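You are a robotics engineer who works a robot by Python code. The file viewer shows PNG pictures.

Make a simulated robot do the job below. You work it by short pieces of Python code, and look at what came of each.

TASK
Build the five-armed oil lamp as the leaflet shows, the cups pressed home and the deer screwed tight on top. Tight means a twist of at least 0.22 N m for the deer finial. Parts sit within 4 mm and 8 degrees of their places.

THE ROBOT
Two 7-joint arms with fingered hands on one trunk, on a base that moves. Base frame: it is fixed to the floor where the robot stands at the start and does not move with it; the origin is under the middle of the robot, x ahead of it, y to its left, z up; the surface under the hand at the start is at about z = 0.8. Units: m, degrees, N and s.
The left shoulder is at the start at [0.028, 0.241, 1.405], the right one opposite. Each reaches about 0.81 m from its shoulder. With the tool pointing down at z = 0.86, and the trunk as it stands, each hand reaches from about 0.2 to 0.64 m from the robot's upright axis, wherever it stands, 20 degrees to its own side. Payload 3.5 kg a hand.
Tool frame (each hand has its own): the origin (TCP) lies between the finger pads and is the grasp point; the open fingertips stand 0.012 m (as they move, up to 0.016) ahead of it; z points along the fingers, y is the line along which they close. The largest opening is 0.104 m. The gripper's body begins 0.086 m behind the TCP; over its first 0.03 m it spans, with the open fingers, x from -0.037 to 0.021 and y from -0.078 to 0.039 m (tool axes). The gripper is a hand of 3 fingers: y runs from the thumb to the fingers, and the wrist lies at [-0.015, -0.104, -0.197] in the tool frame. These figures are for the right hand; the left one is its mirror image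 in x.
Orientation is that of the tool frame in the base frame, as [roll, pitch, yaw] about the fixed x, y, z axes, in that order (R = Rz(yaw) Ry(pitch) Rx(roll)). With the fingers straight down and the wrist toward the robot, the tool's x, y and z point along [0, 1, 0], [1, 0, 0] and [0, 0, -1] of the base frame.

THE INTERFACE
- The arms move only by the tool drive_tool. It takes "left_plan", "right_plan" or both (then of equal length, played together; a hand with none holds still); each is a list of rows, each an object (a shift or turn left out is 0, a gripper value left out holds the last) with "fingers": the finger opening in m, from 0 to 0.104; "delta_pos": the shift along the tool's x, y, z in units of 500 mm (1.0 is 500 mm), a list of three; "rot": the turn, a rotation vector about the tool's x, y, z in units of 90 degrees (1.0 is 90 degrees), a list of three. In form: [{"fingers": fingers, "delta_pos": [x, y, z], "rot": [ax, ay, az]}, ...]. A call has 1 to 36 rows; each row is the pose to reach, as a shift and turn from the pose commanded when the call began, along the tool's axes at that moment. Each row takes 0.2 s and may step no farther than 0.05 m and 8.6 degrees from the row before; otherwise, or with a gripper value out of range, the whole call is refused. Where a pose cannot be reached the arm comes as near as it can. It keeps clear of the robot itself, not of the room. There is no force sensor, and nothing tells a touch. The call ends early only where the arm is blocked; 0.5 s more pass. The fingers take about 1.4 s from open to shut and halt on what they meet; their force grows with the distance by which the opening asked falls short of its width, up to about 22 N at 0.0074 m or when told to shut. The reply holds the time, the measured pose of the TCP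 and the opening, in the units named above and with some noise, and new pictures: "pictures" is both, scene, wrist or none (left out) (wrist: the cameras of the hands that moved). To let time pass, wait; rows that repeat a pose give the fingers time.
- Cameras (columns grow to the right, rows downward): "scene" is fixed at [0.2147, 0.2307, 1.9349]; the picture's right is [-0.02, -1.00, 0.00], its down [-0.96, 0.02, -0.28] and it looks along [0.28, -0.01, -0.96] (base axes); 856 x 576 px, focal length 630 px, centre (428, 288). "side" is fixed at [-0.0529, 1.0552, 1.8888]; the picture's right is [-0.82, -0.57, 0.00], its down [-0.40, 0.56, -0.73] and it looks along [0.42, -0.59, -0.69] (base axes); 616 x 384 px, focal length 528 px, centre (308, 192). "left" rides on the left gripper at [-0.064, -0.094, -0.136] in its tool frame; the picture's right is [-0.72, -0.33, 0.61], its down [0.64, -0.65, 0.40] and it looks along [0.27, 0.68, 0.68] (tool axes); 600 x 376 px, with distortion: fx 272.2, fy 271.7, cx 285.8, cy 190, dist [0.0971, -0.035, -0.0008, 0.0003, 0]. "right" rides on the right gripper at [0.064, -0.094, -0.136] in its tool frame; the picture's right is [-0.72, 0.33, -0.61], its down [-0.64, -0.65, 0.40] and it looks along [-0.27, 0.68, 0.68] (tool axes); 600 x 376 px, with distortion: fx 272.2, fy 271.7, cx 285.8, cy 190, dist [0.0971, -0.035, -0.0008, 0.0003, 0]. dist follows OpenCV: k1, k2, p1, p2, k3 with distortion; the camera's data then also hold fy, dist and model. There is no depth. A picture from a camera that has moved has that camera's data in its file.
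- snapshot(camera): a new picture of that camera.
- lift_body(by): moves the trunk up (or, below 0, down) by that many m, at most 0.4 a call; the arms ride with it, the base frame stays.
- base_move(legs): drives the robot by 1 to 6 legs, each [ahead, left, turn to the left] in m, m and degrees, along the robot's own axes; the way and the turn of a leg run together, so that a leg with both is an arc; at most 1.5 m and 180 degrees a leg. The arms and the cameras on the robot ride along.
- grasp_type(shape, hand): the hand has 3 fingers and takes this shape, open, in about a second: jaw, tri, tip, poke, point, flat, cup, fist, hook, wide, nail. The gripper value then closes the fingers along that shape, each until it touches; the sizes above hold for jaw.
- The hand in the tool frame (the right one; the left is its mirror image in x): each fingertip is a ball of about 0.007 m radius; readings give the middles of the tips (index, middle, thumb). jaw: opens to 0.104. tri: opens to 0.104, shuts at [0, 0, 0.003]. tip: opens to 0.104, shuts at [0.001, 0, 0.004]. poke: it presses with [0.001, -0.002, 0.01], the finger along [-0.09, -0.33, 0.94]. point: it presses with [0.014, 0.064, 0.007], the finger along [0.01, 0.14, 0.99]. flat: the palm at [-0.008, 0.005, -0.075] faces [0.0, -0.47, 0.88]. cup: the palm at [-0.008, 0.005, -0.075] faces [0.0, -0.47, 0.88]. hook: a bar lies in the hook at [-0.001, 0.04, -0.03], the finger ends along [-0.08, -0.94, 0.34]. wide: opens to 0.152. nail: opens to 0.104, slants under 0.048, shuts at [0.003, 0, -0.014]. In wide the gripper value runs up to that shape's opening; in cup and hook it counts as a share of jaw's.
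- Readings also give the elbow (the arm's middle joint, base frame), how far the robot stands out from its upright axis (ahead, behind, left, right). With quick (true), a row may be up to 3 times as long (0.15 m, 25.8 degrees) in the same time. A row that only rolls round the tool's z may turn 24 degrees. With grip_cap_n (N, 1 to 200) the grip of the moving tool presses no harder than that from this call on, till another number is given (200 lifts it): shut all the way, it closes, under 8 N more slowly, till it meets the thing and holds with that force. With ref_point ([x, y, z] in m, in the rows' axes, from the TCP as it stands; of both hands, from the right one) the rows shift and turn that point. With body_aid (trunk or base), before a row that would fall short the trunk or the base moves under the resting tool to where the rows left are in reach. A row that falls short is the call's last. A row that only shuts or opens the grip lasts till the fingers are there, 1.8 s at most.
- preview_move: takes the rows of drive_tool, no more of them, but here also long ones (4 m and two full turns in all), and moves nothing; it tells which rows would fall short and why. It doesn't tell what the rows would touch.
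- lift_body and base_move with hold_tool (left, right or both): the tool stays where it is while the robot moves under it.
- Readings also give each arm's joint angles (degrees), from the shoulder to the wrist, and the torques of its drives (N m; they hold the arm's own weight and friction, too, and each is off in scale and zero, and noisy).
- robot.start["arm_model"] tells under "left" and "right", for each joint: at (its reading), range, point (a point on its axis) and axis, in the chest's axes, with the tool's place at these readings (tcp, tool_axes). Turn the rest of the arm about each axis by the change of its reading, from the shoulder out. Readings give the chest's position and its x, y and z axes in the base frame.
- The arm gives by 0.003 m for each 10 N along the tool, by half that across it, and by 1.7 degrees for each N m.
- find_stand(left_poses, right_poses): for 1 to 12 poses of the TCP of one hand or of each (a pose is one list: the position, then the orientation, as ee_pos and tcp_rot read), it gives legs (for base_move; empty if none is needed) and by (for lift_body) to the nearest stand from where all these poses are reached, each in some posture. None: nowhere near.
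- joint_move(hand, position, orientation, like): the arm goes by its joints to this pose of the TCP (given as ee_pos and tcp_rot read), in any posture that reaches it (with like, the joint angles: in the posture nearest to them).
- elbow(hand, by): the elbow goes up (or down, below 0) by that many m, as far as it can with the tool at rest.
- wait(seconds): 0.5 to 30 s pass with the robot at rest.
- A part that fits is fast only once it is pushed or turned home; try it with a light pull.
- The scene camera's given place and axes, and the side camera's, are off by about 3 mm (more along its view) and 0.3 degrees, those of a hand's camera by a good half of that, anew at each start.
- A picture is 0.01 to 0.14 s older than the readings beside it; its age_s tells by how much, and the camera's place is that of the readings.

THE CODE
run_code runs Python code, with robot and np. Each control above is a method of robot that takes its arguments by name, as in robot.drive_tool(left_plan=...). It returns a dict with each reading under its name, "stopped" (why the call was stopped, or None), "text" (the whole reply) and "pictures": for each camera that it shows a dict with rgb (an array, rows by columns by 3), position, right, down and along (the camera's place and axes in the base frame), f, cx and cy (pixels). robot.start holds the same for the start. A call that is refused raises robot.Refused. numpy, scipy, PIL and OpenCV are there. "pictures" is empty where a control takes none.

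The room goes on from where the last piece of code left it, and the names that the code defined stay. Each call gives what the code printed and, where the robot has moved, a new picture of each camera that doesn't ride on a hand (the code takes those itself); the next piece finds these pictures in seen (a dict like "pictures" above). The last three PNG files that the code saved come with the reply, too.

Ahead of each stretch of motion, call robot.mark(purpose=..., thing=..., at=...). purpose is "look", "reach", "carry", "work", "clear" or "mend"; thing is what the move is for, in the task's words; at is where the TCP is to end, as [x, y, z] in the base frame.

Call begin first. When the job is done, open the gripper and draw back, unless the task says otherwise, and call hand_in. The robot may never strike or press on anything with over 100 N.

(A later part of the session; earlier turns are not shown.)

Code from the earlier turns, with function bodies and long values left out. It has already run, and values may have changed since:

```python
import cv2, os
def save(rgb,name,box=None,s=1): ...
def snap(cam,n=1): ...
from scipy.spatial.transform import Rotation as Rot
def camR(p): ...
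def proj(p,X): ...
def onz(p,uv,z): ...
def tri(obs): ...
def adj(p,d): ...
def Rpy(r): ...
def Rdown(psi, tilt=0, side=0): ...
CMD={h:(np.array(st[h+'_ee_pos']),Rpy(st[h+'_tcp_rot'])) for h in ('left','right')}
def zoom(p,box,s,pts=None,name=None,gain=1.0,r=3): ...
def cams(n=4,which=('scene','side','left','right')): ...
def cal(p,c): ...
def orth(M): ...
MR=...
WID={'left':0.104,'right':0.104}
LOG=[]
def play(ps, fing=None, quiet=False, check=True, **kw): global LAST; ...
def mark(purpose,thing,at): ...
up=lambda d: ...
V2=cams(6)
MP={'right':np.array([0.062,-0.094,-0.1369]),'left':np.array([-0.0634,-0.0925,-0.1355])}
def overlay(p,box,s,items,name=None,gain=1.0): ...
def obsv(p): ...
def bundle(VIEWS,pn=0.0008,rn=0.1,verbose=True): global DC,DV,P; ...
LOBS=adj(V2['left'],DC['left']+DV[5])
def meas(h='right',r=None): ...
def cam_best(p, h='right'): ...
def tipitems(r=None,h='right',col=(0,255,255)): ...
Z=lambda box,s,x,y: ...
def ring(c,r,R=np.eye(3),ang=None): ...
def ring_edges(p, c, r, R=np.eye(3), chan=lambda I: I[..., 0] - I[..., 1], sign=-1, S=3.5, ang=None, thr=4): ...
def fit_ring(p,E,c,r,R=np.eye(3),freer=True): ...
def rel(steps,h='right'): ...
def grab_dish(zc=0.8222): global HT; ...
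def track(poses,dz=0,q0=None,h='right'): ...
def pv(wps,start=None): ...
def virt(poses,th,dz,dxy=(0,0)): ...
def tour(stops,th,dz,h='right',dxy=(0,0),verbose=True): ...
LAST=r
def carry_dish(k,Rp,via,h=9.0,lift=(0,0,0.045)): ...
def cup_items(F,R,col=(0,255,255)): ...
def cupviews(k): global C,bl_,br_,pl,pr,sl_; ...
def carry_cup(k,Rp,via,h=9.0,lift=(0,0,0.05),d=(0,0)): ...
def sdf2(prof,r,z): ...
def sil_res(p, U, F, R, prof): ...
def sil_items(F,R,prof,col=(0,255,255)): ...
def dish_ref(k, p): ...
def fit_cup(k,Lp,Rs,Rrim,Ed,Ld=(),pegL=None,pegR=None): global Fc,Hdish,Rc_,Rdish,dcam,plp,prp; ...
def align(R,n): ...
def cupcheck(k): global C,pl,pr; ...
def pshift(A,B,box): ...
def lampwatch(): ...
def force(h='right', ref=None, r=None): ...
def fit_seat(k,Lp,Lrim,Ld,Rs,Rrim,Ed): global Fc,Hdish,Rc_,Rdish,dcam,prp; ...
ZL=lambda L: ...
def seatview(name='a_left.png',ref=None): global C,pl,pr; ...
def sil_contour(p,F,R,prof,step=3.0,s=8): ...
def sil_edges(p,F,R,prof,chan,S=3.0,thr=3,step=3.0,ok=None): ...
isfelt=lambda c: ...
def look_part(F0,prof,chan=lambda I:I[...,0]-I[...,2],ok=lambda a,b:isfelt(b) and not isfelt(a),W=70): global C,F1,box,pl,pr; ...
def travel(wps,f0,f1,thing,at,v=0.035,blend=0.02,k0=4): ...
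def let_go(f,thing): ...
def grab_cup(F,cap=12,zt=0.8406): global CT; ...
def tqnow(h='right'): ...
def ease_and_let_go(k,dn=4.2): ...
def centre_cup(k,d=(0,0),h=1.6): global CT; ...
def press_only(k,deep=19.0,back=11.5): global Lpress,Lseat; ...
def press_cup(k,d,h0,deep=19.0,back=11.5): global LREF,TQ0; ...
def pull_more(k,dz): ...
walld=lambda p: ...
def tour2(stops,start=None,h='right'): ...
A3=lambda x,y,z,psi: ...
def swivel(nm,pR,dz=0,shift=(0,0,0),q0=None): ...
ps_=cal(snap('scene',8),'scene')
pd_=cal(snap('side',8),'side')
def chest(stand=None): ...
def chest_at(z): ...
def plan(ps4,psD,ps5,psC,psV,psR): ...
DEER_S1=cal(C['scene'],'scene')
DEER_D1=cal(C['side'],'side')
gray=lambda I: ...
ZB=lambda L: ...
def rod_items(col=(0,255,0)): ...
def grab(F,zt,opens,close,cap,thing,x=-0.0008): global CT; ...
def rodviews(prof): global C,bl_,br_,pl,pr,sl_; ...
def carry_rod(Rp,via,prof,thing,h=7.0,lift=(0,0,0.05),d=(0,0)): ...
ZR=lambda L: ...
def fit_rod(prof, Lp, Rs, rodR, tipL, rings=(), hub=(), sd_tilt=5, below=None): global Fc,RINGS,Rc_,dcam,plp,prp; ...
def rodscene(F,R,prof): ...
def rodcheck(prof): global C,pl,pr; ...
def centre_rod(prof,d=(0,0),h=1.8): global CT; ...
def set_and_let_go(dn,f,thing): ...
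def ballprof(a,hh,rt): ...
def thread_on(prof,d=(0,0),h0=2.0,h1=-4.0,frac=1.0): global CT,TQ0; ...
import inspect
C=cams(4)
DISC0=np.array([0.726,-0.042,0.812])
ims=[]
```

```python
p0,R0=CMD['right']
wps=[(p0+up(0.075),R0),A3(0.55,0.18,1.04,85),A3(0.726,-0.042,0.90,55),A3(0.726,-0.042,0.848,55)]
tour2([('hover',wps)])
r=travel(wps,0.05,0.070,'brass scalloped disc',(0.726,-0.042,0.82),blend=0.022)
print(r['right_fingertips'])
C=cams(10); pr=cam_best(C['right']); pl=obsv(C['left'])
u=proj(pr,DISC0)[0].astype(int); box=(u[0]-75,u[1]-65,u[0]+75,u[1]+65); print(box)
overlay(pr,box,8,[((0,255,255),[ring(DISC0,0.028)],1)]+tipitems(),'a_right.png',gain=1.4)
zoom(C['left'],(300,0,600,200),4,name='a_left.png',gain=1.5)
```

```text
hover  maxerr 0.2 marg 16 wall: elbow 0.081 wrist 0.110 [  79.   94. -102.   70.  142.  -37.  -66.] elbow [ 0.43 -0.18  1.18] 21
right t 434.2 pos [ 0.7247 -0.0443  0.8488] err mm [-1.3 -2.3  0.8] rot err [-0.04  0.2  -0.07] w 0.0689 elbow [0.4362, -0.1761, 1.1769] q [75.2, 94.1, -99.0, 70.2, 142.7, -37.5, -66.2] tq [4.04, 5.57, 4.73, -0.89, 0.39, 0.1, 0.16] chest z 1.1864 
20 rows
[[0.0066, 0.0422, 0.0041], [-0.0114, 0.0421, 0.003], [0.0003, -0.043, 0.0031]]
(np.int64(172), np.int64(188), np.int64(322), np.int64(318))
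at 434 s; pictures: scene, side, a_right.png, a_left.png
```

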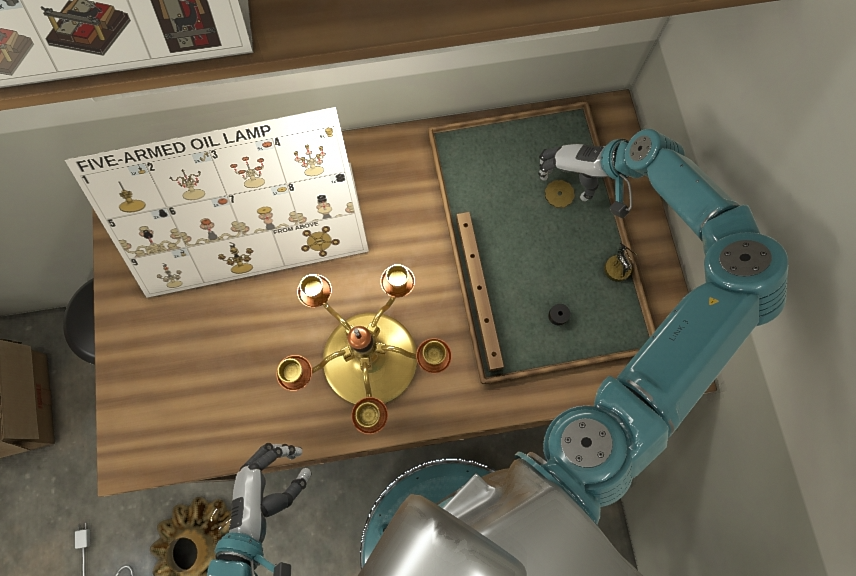

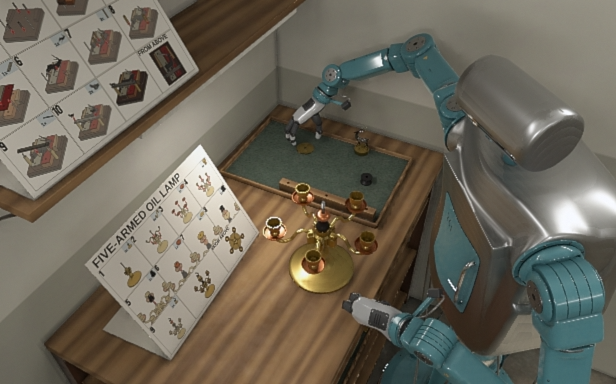

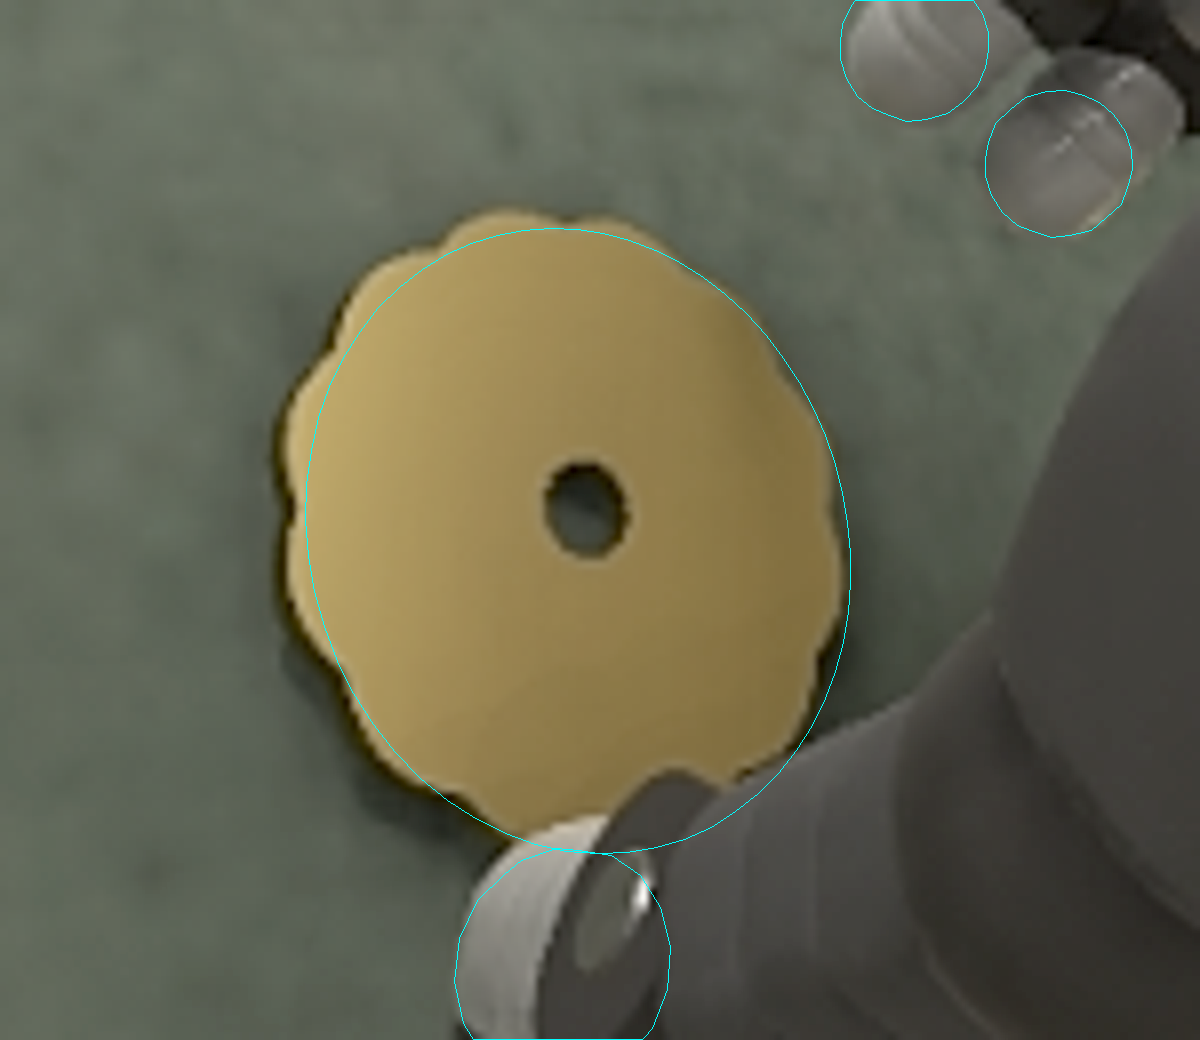

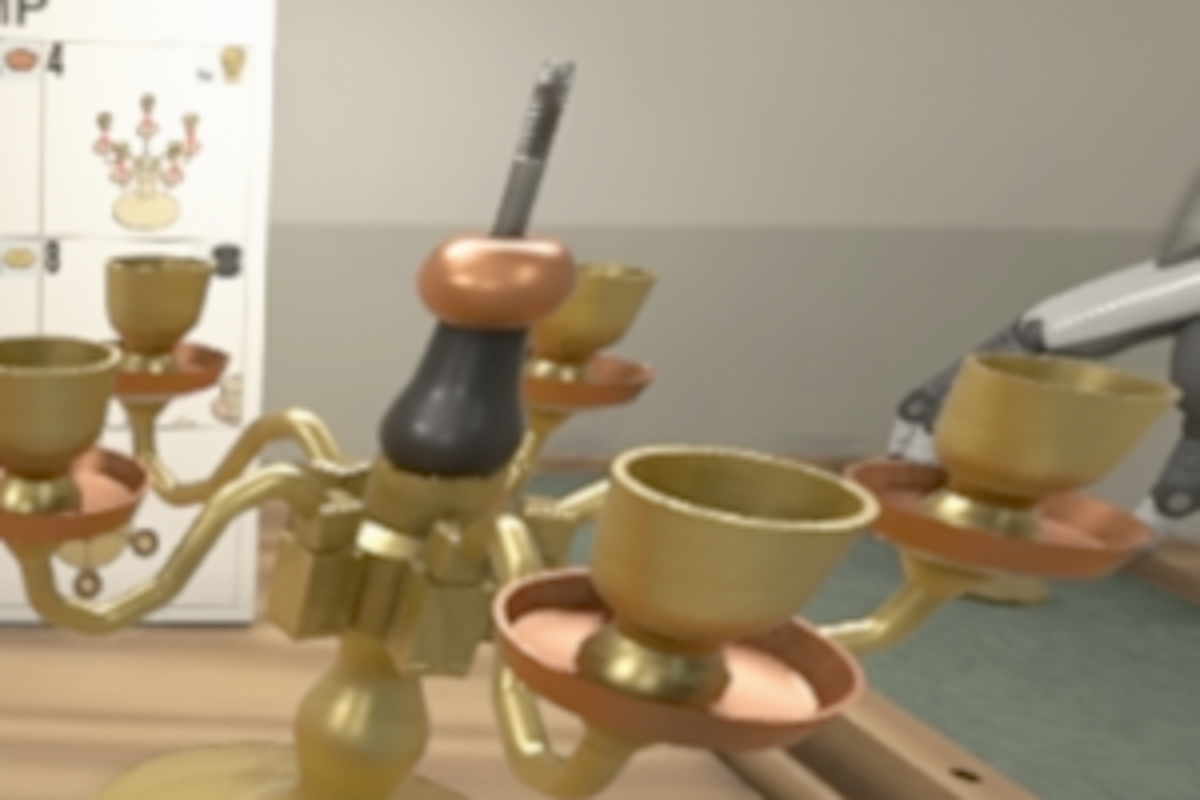

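```python
DISC_R1=pr
def rect(p,c,z,W=0.04,s=12,gain=1.3):
    n=int(2*W*1000*s); g=(np.arange(n)+0.5)/s/1000-W; X,Y=np.meshgrid(g,g)
    Pw=np.c_[c[0]-Y.ravel(),c[1]-X.ravel(),np.full(n*n,z)]; U=proj(p,Pw).reshape(n,n,2).astype(np.float32)-0.5
    im=cv2.remap(p['rgb'],U[...,0],U[...,1],cv2.INTER_CUBIC); return (255*np.clip(im/255.,0,1)**(1/gain)).astype(np.uint8)
Eo=ring_edges(pr,DISC0+np.array([0.001,0.002,0]),0.028,chan=lambda I:I[...,0],S=5,ang=np.arange(0,360,2.),thr=5)
Eh=ring_edges(pr,onz(pr,Z(box,8,586,508),0.812),0.0043,chan=lambda I:I[...,0],sign=1,S=2.5,ang=np.arange(0,360,12.))
co,ro,e=fit_ring(pr,Eo,DISC0,0.028); ch,rh,e2=fit_ring(pr,Eh,DISC0,0.0043); print(co,ro,e,ch,rh,e2)
Xo=np.array([onz(pr,u,0.812) for u in Eo]); ao=np.degrees(np.arctan2(*(Xo-ch)[:,1::-1].T)); rr=np.linalg.norm((Xo-ch)[:,:2],axis=1)*1000
print(np.c_[ao,rr][np.argsort(ao)][::2].round(1).tolist())
im=np.ascontiguousarray(rect(pr,ch,0.812)); cv2.circle(im,(480,480),28*12,(0,255,255),1); cv2.circle(im,(480,480),52,(0,255,255),1); save(im,'a_disc.png')
print('cam',pr['position'])
zoom(pr,(200,225,250,300),16,name='a_right.png',gain=2)
```

```text
[ 0.7246 -0.0407  0.812 ] 0.028115537959533456 0.4436636461973356 [ 0.7246 -0.041   0.812 ] 0.004363814235639437 0.047158865914030415
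[[-179.8, 27.3], [-175.5, 28.1], [-171.2, 28.5], [-164.8, 28.6], [-158.3, 28.3], [-154.0, 27.7], [-149.6, 27.3], [-145.4, 27.9], [-141.2, 28.2], [-137.0, 28.6], [-132.7, 28.6], [-128.2, 28.2], [-123.6, 27.6], [-119.1, 27.2], [-115.0, 27.8], [-110.9, 28.4], [-106.0, 26.8], [-102.1, 28.2], [-97.6, 27.4], [-93.4, 27.7], [-88.7, 25.5], [-84.5, 24.5], [-66.9, 26.2], [-62.9, 26.8], [-59.1, 26.9], [-55.0, 27.6], [-51.0, 28.3], [-47.0, 28.7], [-43.2, 28.6], [-39.5, 28.4], [-35.9, 28.0], [-32.3, 27.7], [-28.7, 27.3], [-24.7, 27.9], [-20.8, 28.4], [-17.0, 28.6], [-13.3, 28.5], [-9.7, 28.3], [-6.0, 28.1], [-2.4, 27.5], [1.4, 27.5], [5.2, 28.1], [9.0, 28.6], [12.8, 28.8], [16.5, 29.0], [20.2, 28.7], [24.0, 28.0], [27.7, 27.5], [31.5, 27.2], [35.2, 27.9], [38.8, 28.5], [42.5, 28.8], [46.2, 28.8], [50.0, 28.5], [53.8, 28.2], [57.7, 27.5], [61.4, 27.4], [65.0, 27.9], [68.5, 28.4], [72.2, 28.7], [75.9, 28.9], [79.7, 28.7], [83.6, 28.1], [87.4, 27.6], [91.2, 27.5], [95.0, 28.1], [98.8, 28.3], [102.7, 28.7], [106.6, 28.7], [110.6, 28.5], [114.6, 28.1], [118.6, 27.2], [122.7, 27.6], [127.0, 28.3], [131.3, 28.8], [135.5, 28.8], [139.7, 28.5], [143.8, 28.1], [148.0, 27.6], [152.2, 27.6], [156.7, 28.1], [161.1, 28.7], [165.4, 28.8], [169.6, 28.5], [173.8, 28.2], [178.0, 27.4]]
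cam [ 0.6204 -0.0856  0.9832]
at 434 s; pictures: a_disc.png, a_right.png
```

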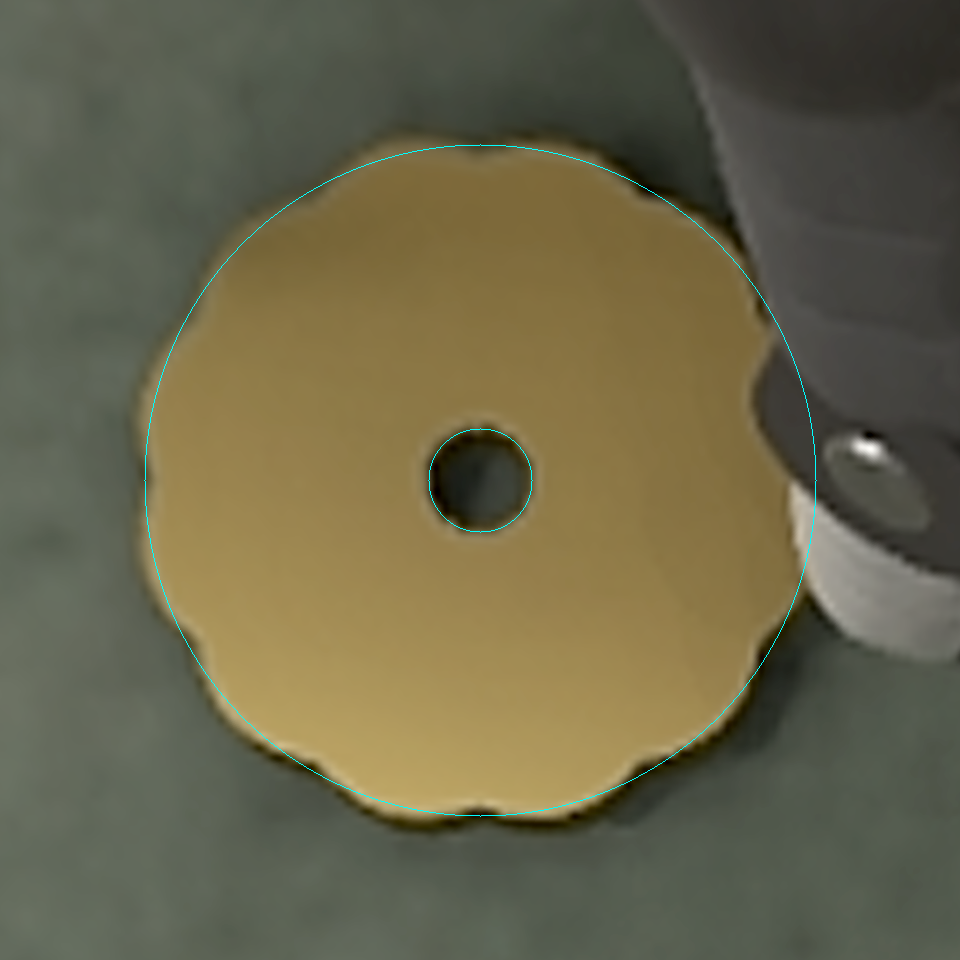

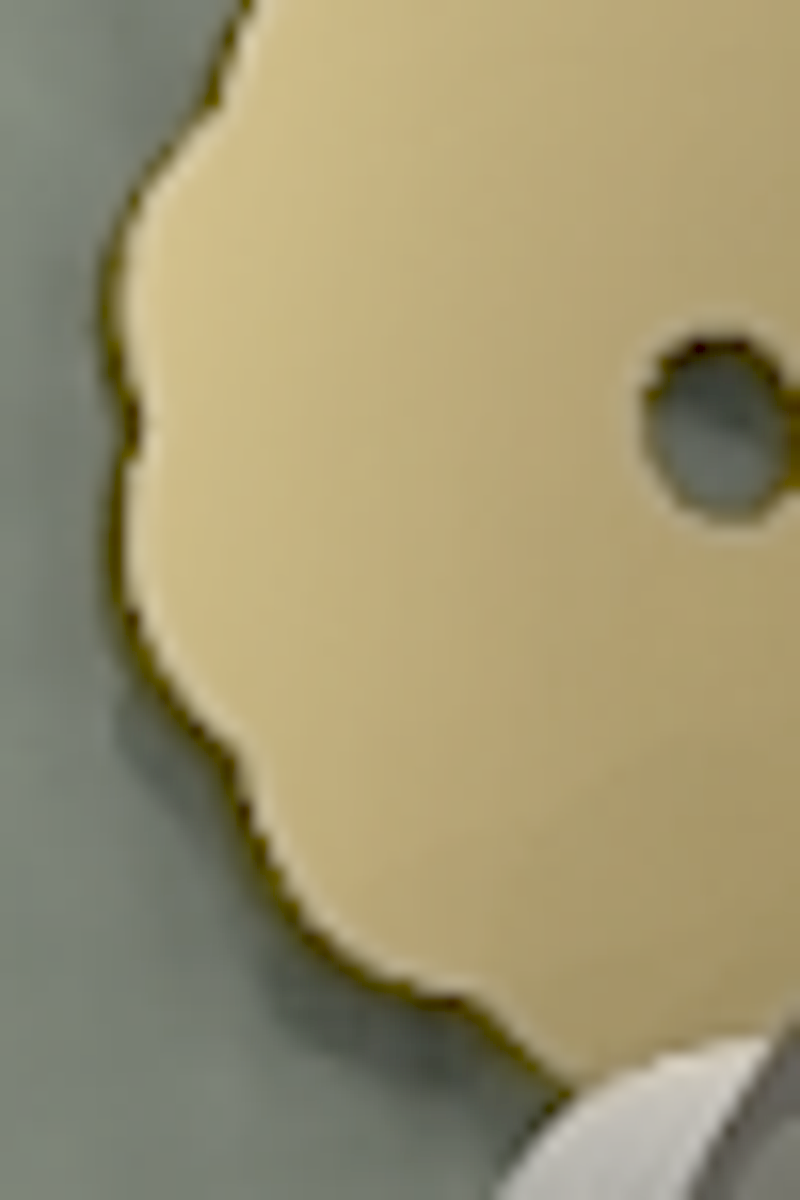

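```python
DC=np.array([0.7246,-0.0409,0.812]); p0,R0=CMD['right']; pm,Rm=meas('right'); R1=Rdown(47.5)
tg=np.r_[(DC-R1@np.array([-0.001,0,0]))[:2],0.8225]; off=p0-pm; p1=tg+off
mark('reach','brass scalloped disc',np.r_[tg[:2],0.818])
r=play({'right':[(np.r_[(p0+0.8*(p1-p0))[:2],p1[2]+0.012],Rdown(50)),(p1+up(0.003),R1),(p1,R1)]},{'right':[0.066,0.062,0.062]},check=False)
TQ0=tqnow(); pm,Rm=meas('right'); print('disc in tool',(Rm.T@(DC-pm)*1000).round(1),r['right_fingertips'])
def discview(n=8,name='a_right.png',c=None,R=np.eye(3),gain=1.5):
    global C,pr,box
    C=cams(n,('right','left')); pr=cam_best(C['right']); c=DC if c is None else c
    box=(190,170,370,320); overlay(pr,box,7,[((0,255,255),[ring(c,0.028,R),ring(c,0.00435,R)],2)]+tipitems(),name,gain=gain)
discview()
```

```text
right t 435.1 pos [ 0.7265 -0.0393  0.8215] err mm [ 1.4 -1.4 -0.2] rot err [ 0.01  0.27 -0.03] w 0.0621 elbow [0.44, -0.1722, 1.1739] q [72.4, 92.8, -101.3, 72.6, 143.5, -27.8, -60.1] tq [3.9, 6.8, 4.25, -1.0, 0.39, 0.28, 0.15] chest z 1.1864 
disc in tool [ 0.3 -2.4  9.5] [[0.0063, 0.0378, 0.0035], [-0.0109, 0.0381, 0.0034], [0.0001, -0.0388, 0.0029]]
Traceback (most recent call last):
  File "code292", line 10, in <module>
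    discview()
    ~~~~~~~~^^
  File "code292", line 8, in discview
    C=cams(n,('right','left')); pr=cam_best(C['right']); c=DC if c is None else c
                                   ~~~~~~~~^^^^^^^^^^^^
  File "code41", line 24, in cam_best
    pm,Rm=meas(h); q=dict(p); q['position']=pm+Rm@MP[h]; q['right'],q['down'],q['along']=(Rm@MR[h]).T; return cal(q,h)
                                                                                                              ~~~^^^^^
  File "code16", line 2, in cal
    def cal(p,c): return adj(p,DC[c])
                               ~~^^^
IndexError: only integers, slices (`:`), ellipsis (`...`), numpy.newaxis (`None`) and integer or boolean arrays are valid indices
at 435 s; pictures: scene, side
```

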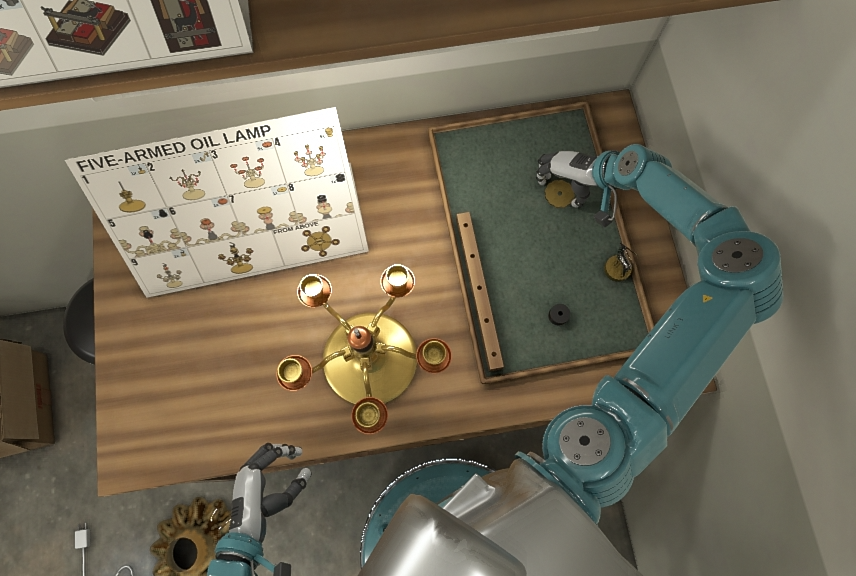

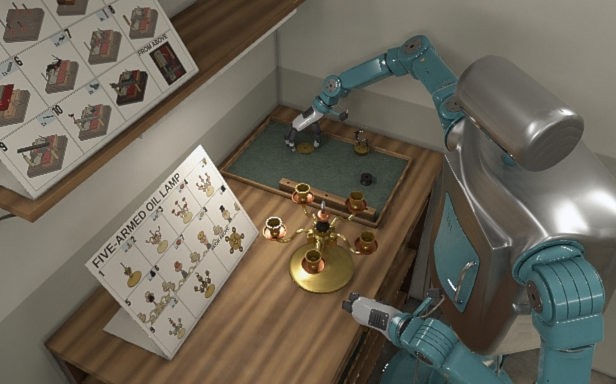

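```python
DSC=np.array([0.7246,-0.0409,0.812])
import linecache,re,gc
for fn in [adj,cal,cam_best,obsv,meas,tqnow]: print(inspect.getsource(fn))
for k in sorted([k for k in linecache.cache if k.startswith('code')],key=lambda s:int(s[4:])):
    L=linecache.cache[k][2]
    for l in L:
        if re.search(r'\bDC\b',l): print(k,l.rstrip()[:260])
```

```text
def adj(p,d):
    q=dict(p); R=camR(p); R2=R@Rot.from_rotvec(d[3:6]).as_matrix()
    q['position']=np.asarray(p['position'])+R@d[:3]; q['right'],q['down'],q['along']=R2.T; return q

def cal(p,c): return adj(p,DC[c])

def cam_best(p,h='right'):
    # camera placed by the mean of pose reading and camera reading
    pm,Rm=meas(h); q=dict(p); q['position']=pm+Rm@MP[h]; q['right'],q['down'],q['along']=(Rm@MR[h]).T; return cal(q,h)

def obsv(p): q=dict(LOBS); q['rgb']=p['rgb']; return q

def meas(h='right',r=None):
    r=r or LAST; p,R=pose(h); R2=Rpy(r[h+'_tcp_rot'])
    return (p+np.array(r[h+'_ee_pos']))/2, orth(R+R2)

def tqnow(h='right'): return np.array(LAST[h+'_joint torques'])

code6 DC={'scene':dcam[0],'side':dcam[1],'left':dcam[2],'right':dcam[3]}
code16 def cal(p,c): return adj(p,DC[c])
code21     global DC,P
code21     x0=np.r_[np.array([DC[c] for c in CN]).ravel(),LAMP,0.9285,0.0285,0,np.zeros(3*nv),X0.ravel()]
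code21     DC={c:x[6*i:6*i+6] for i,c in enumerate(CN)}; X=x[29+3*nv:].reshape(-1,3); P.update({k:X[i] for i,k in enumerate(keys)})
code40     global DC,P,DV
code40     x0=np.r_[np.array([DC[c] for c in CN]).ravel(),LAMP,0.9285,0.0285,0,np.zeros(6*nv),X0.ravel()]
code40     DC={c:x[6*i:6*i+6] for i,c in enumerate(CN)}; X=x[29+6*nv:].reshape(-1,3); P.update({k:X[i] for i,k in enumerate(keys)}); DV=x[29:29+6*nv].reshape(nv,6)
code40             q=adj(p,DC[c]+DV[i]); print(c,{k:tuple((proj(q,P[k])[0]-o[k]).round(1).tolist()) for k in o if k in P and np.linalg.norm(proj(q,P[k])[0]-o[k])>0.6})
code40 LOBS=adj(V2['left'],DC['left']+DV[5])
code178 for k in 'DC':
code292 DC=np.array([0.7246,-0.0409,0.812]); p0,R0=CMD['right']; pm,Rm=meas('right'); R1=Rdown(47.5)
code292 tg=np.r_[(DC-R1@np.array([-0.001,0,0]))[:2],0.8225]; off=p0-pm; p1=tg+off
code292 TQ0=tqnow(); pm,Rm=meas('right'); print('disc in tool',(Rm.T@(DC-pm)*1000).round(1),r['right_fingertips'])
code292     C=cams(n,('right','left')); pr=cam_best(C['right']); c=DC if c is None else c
at 435 s; pictures: none, as the robot has not moved
```

```python
def unadj(raw,q):
    R=camR(raw); return np.r_[R.T@(np.asarray(q['position'])-np.asarray(raw['position'])),Rot.from_matrix(R.T@camR(q)).as_rotvec()]
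DC={'scene':unadj(robot.start['pictures']['scene'],DEER_S1),'side':unadj(robot.start['pictures']['side'],DEER_D1),'left':unadj(V2['left'],LOBS)-DV[5]}
print(unadj(robot.start['pictures']['scene'],ps_)*1000,DC['scene']*1000,unadj(robot.start['pictures']['side'],pd_)*1000,DC['side']*1000,DC['left']*1000,sep='\n')
def rawcam(e):
    pm=(e[3][0]+np.array(e[1]))/2; Rm=orth(e[3][1]+Rpy(e[2])); q={'position':pm+Rm@MP['right']}; q['right'],q['down'],q['along']=(Rm@MR['right']).T; return q
RL=[e for e in LOG if e[0]=='right']
for nm in ['DISC_R1','DEER_R1','DEER_R2','SPOOL_R1']:
    q=globals()[nm]; ds=[unadj(rawcam(e),q) for e in RL]; 
    if nm=='DISC_R1': d0=ds[-2]; print(nm,d0*1000)
    else:
        i=int(np.argmin([np.linalg.norm(d-d0) for d in ds])); print(nm,i,ds[i]*1000)
```

```text
[ 1.07   -0.3254  0.1418  0.449   3.7579  7.2199]
[ 1.07   -0.3254  0.1418  0.449   3.7579  7.2199]
[-0.3505  1.0542 -0.8659 -0.4983  1.3927 -3.1185]
[-0.3505  1.0542 -0.8659 -0.4983  1.3927 -3.1185]
[ 0.3659 -0.5901 -3.6062  0.1506 -0.9985 -1.7669]
DISC_R1 [-0.353   0.6906  0.7464  2.9391 -3.0264 -0.6743]
DEER_R1 184 [-0.353   0.6906  0.7464  2.9391 -3.0264 -0.6743]
DEER_R2 203 [-0.353   0.6906  0.7464  2.9391 -3.0264 -0.6743]
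SPOOL_R1 194 [-0.353   0.6906  0.7464  2.9391 -3.0264 -0.6743]
at 435 s; pictures: none, as the robot has not moved
```

```python
DC['right']=d0.copy(); DC_BACKUP={k:v.copy() for k,v in DC.items()}
def discview(n=8,name='a_right.png',c=None,R=np.eye(3),gain=1.5):
    global C,pr,box
    C=cams(n,('right','left')); pr=cam_best(C['right']); c=DSC if c is None else c
    box=(190,170,370,320); overlay(pr,box,7,[((0,255,255),[ring(c,0.028,R),ring(c,0.00435,R)],2)]+tipitems(),name,gain=gain)
discview()
Eh=ring_edges(pr,DSC,0.0043,chan=lambda I:I[...,0],sign=1,S=3.5,ang=np.arange(0,360,12.)); ch,rh,e2=fit_ring(pr,Eh,DSC,0.0043); print(ch,rh,e2); pm,Rm=meas('right'); print((Rm.T@(ch-pm)*1000).round(1))
print(tri([(pr,proj(pr,ch)[0]),(DISC_R1,proj(DISC_R1,DSC)[0])]))
```

```text
[ 0.7253 -0.0406  0.812 ] 0.004349789213320686 0.06741447026883951
[-0.  -1.7  9.5]
(array([ 0.7235, -0.0412,  0.8142]), array([-0.1884,  0.3584,  0.2506, -0.3718]))
at 435 s; pictures: a_right.png
```

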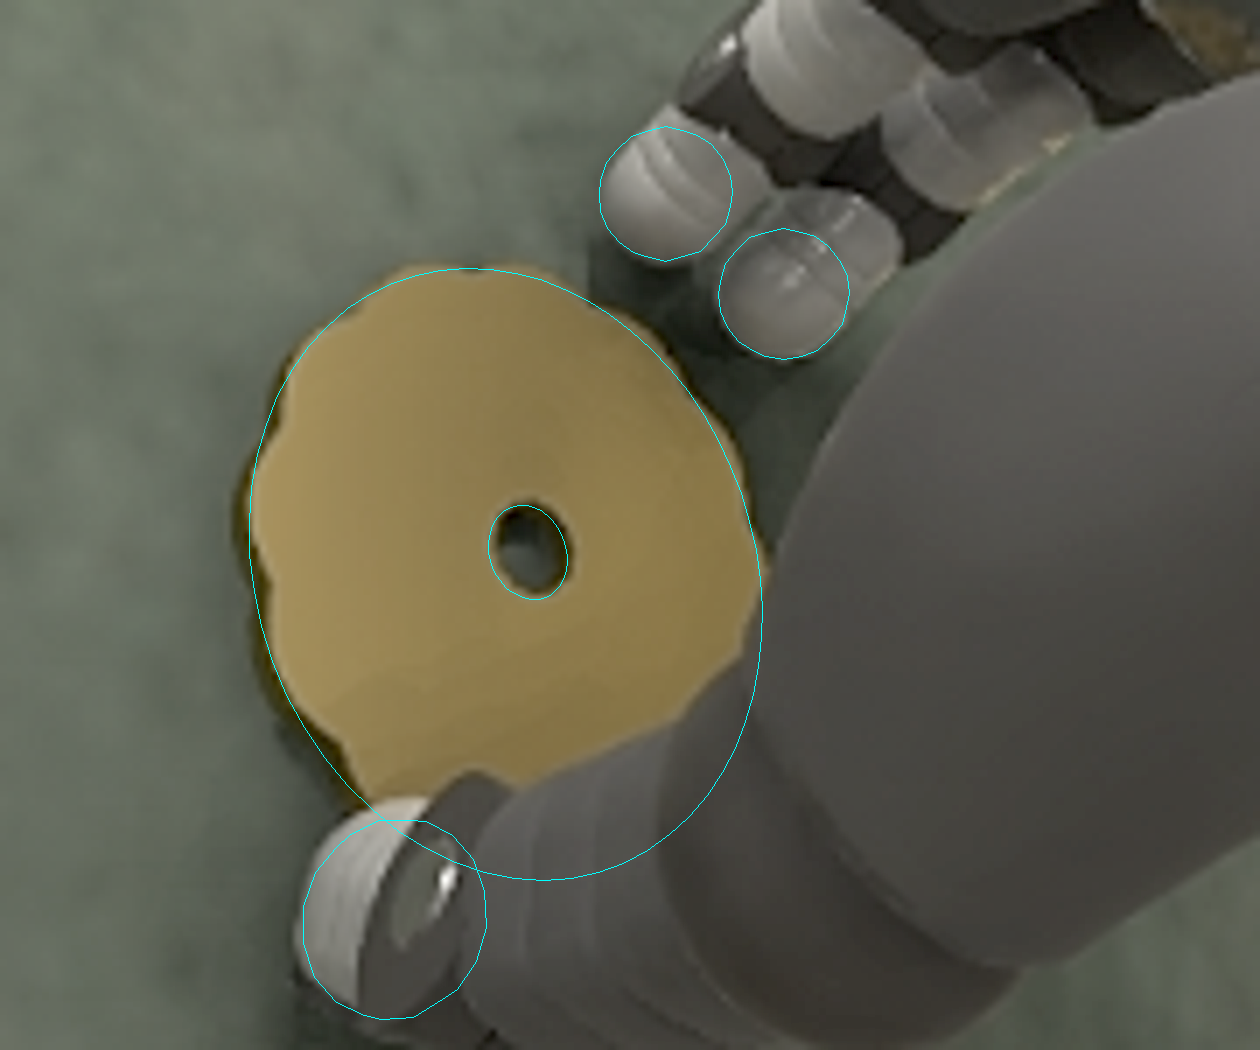

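```python
p0,R0=CMD['right']; d=R0@np.array([0.0008,-0.0018,0]); 
r=play({'right':[(p0+d-up(0.0018),R0),(p0+d-up(0.0040),R0)]},check=False); print('force',force(ref=TQ0),r['right_fingertips'],CMD['right'][0])
discview(); pm,Rm=meas('right'); print(pm,(Rm.T@(DSC-pm)*1000).round(1))
```

```text
right t 436.0 pos [ 0.7243 -0.0401  0.8202] err mm [ 0.9 -1.4  2.6] rot err [ 0.25 -0.13 -0.15] w 0.0626 elbow [0.4381, -0.1716, 1.1734] q [72.1, 92.9, -101.8, 72.9, 145.2, -27.0, -61.5] tq [2.49, 5.85, 3.29, -0.93, 0.08, -0.07, 0.18] chest z 1.1865 
force (array([-1.3, -0.6, -1.8]), array([ 0.31,  0.18,  0.33, -0.06,  0.05,  0.04,  0.01])) [[0.0063, 0.0378, 0.0035], [-0.0109, 0.0376, 0.0035], [0.0001, -0.0388, 0.0029]] [ 0.7233 -0.0387  0.8177]
[ 0.7243 -0.0401  0.8202] [-0.8 -0.4  8.2]
at 436 s; pictures: scene, side, a_right.png
```

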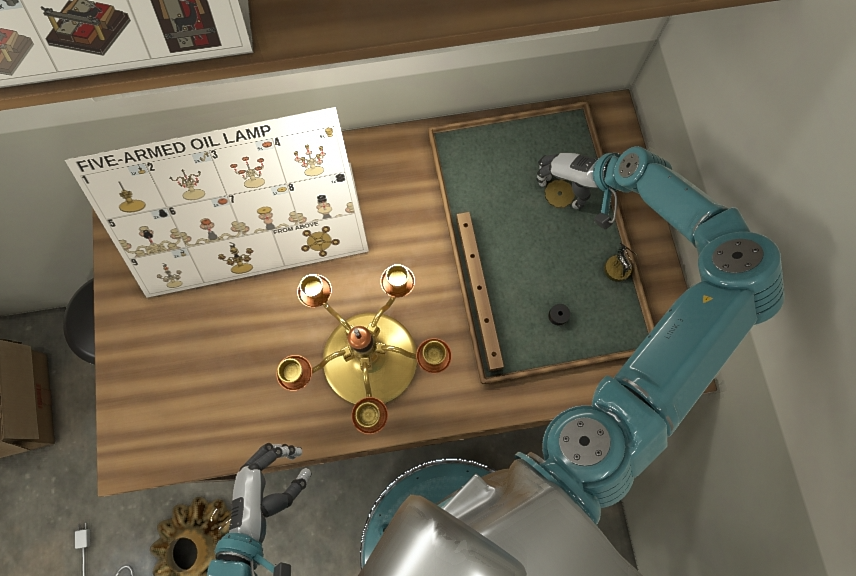

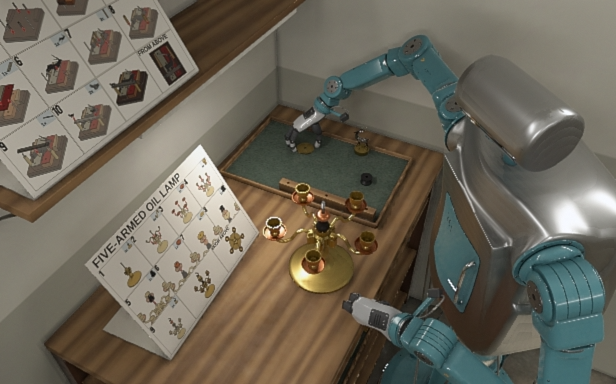

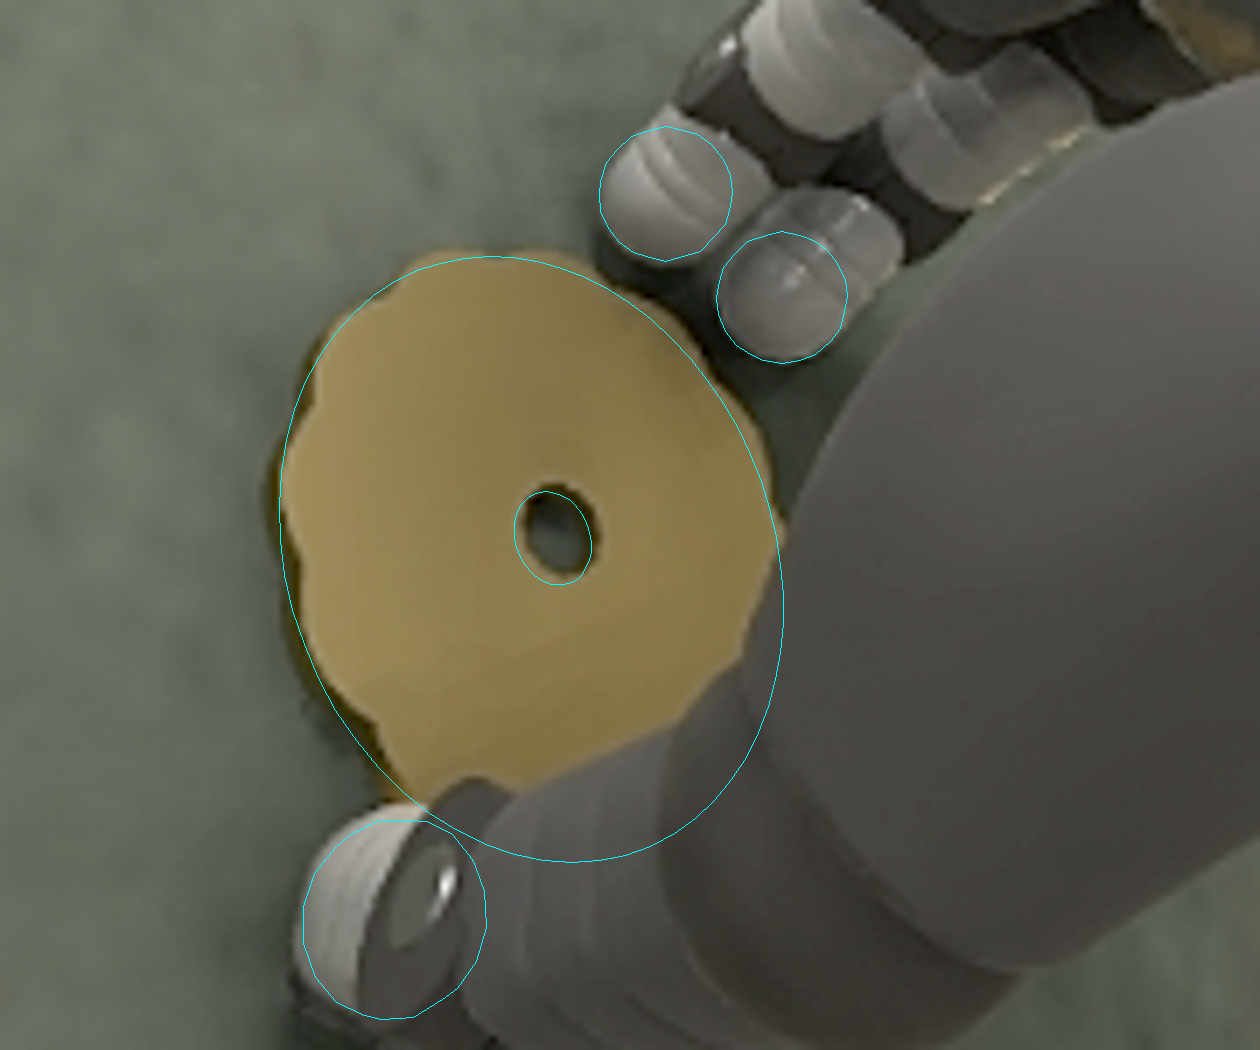

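```python
p0,R0=CMD['right']
r=play({'right':[(p0-up(0.0012),R0)]},{'right':[0.062]},check=False) if False else None
r=play({'right':[(p0-up(0.001),R0)]*1+[(p0-up(0.001),R0)]},{'right':[0.062,0.043]},check=False,grip_cap_n=8)
print('force',force(ref=TQ0),r['right_fingertips'])
discview(); pm,Rm=meas('right'); print(pm,(Rm.T@(DSC-pm)*1000).round(1))
```

```text
right t 437.2 pos [ 0.7235 -0.0405  0.8206] err mm [ 0.2 -1.8  3.9] rot err [ 0.21 -0.13 -0.16] w 0.053 elbow [0.4381, -0.1716, 1.1734] q [72.1, 93.0, -101.8, 73.2, 145.2, -26.8, -61.5] tq [1.76, 5.1, 2.66, -0.69, 0.02, -0.11, 0.18] chest z 1.186 
force (array([-0.9,  0. , -4.5]), array([ 0.31,  0.18,  0.33, -0.06,  0.05,  0.04,  0.01])) [[0.0061, 0.031, 0.0042], [-0.0111, 0.031, 0.0039], [0.0001, -0.0358, 0.0032]]
[ 0.7235 -0.0405  0.8206] [-1.1  0.4  8.6]
at 437 s; pictures: scene, side, a_right.png
```

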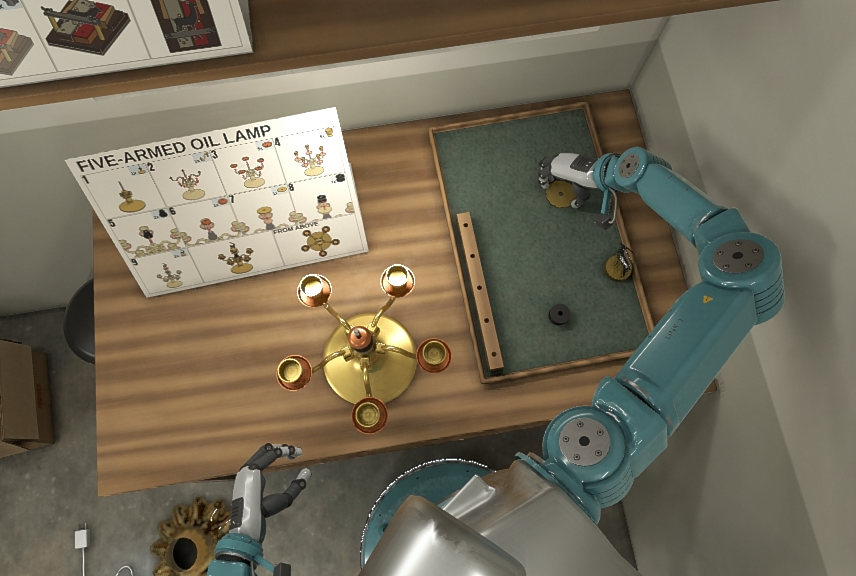

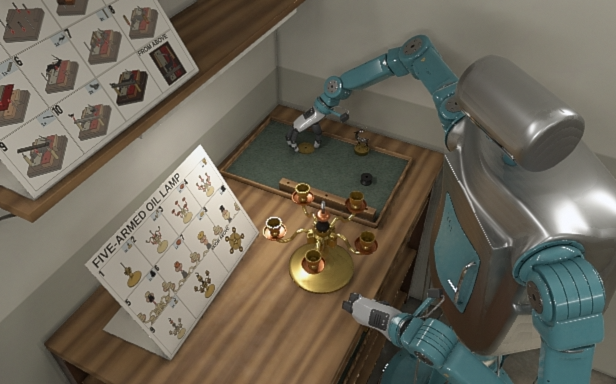

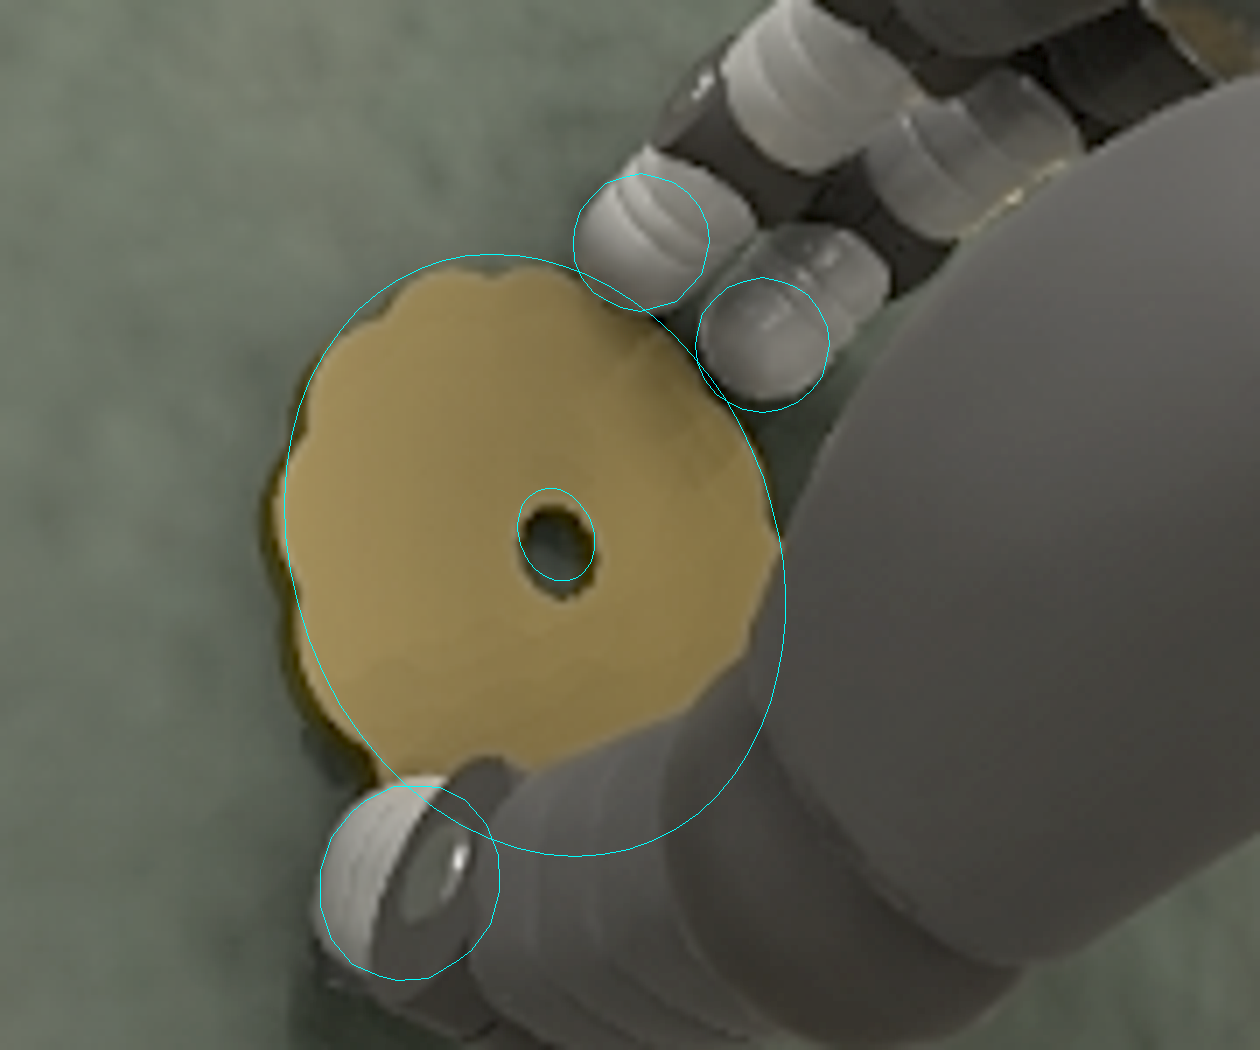

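```python
G0=pr; p0,R0=CMD['right']; mark('carry','brass scalloped disc',(0.414,0.3275,1.013))
r=play({'right':rel([(0,0,3),(0,0,8),(0,0,15)])},check=False); print(r['right_fingertips'])
discview(); G1=pr
print('hole shift px',pshift(G0['rgb'],G1['rgb'],(255,235,285,262)))
import time
for i in range(3):
    time.sleep(0.8); q=snap('right',4); print(pshift(G1['rgb'],q['rgb'],(255,235,285,262)),pshift(G1['rgb'],q['rgb'],(222,225,240,270)))
```

```text
right t 438.4 pos [ 0.7229 -0.0391  0.8327] err mm [-0.4 -0.4  1. ] rot err [ 0.16  0.01 -0.08] w 0.0423 elbow [0.4345, -0.1779, 1.1775] q [72.3, 94.5, -99.5, 74.9, 140.3, -28.1, -57.2] tq [4.44, 6.84, 4.42, -0.98, 0.42, 0.25, 0.16] chest z 1.1855 
[[0.0063, 0.028, 0.0036], [-0.0108, 0.0272, 0.0042], [-0.0006, -0.0277, 0.0029]]
hole shift px [nan nan]
[0.1053 0.0085] [ 0.1584 -0.1133]
[0.1234 0.0283] [ 0.1425 -0.1128]
[0.121  0.0134] [ 0.1504 -0.1284]
at 438 s; pictures: scene, side, a_right.png
```

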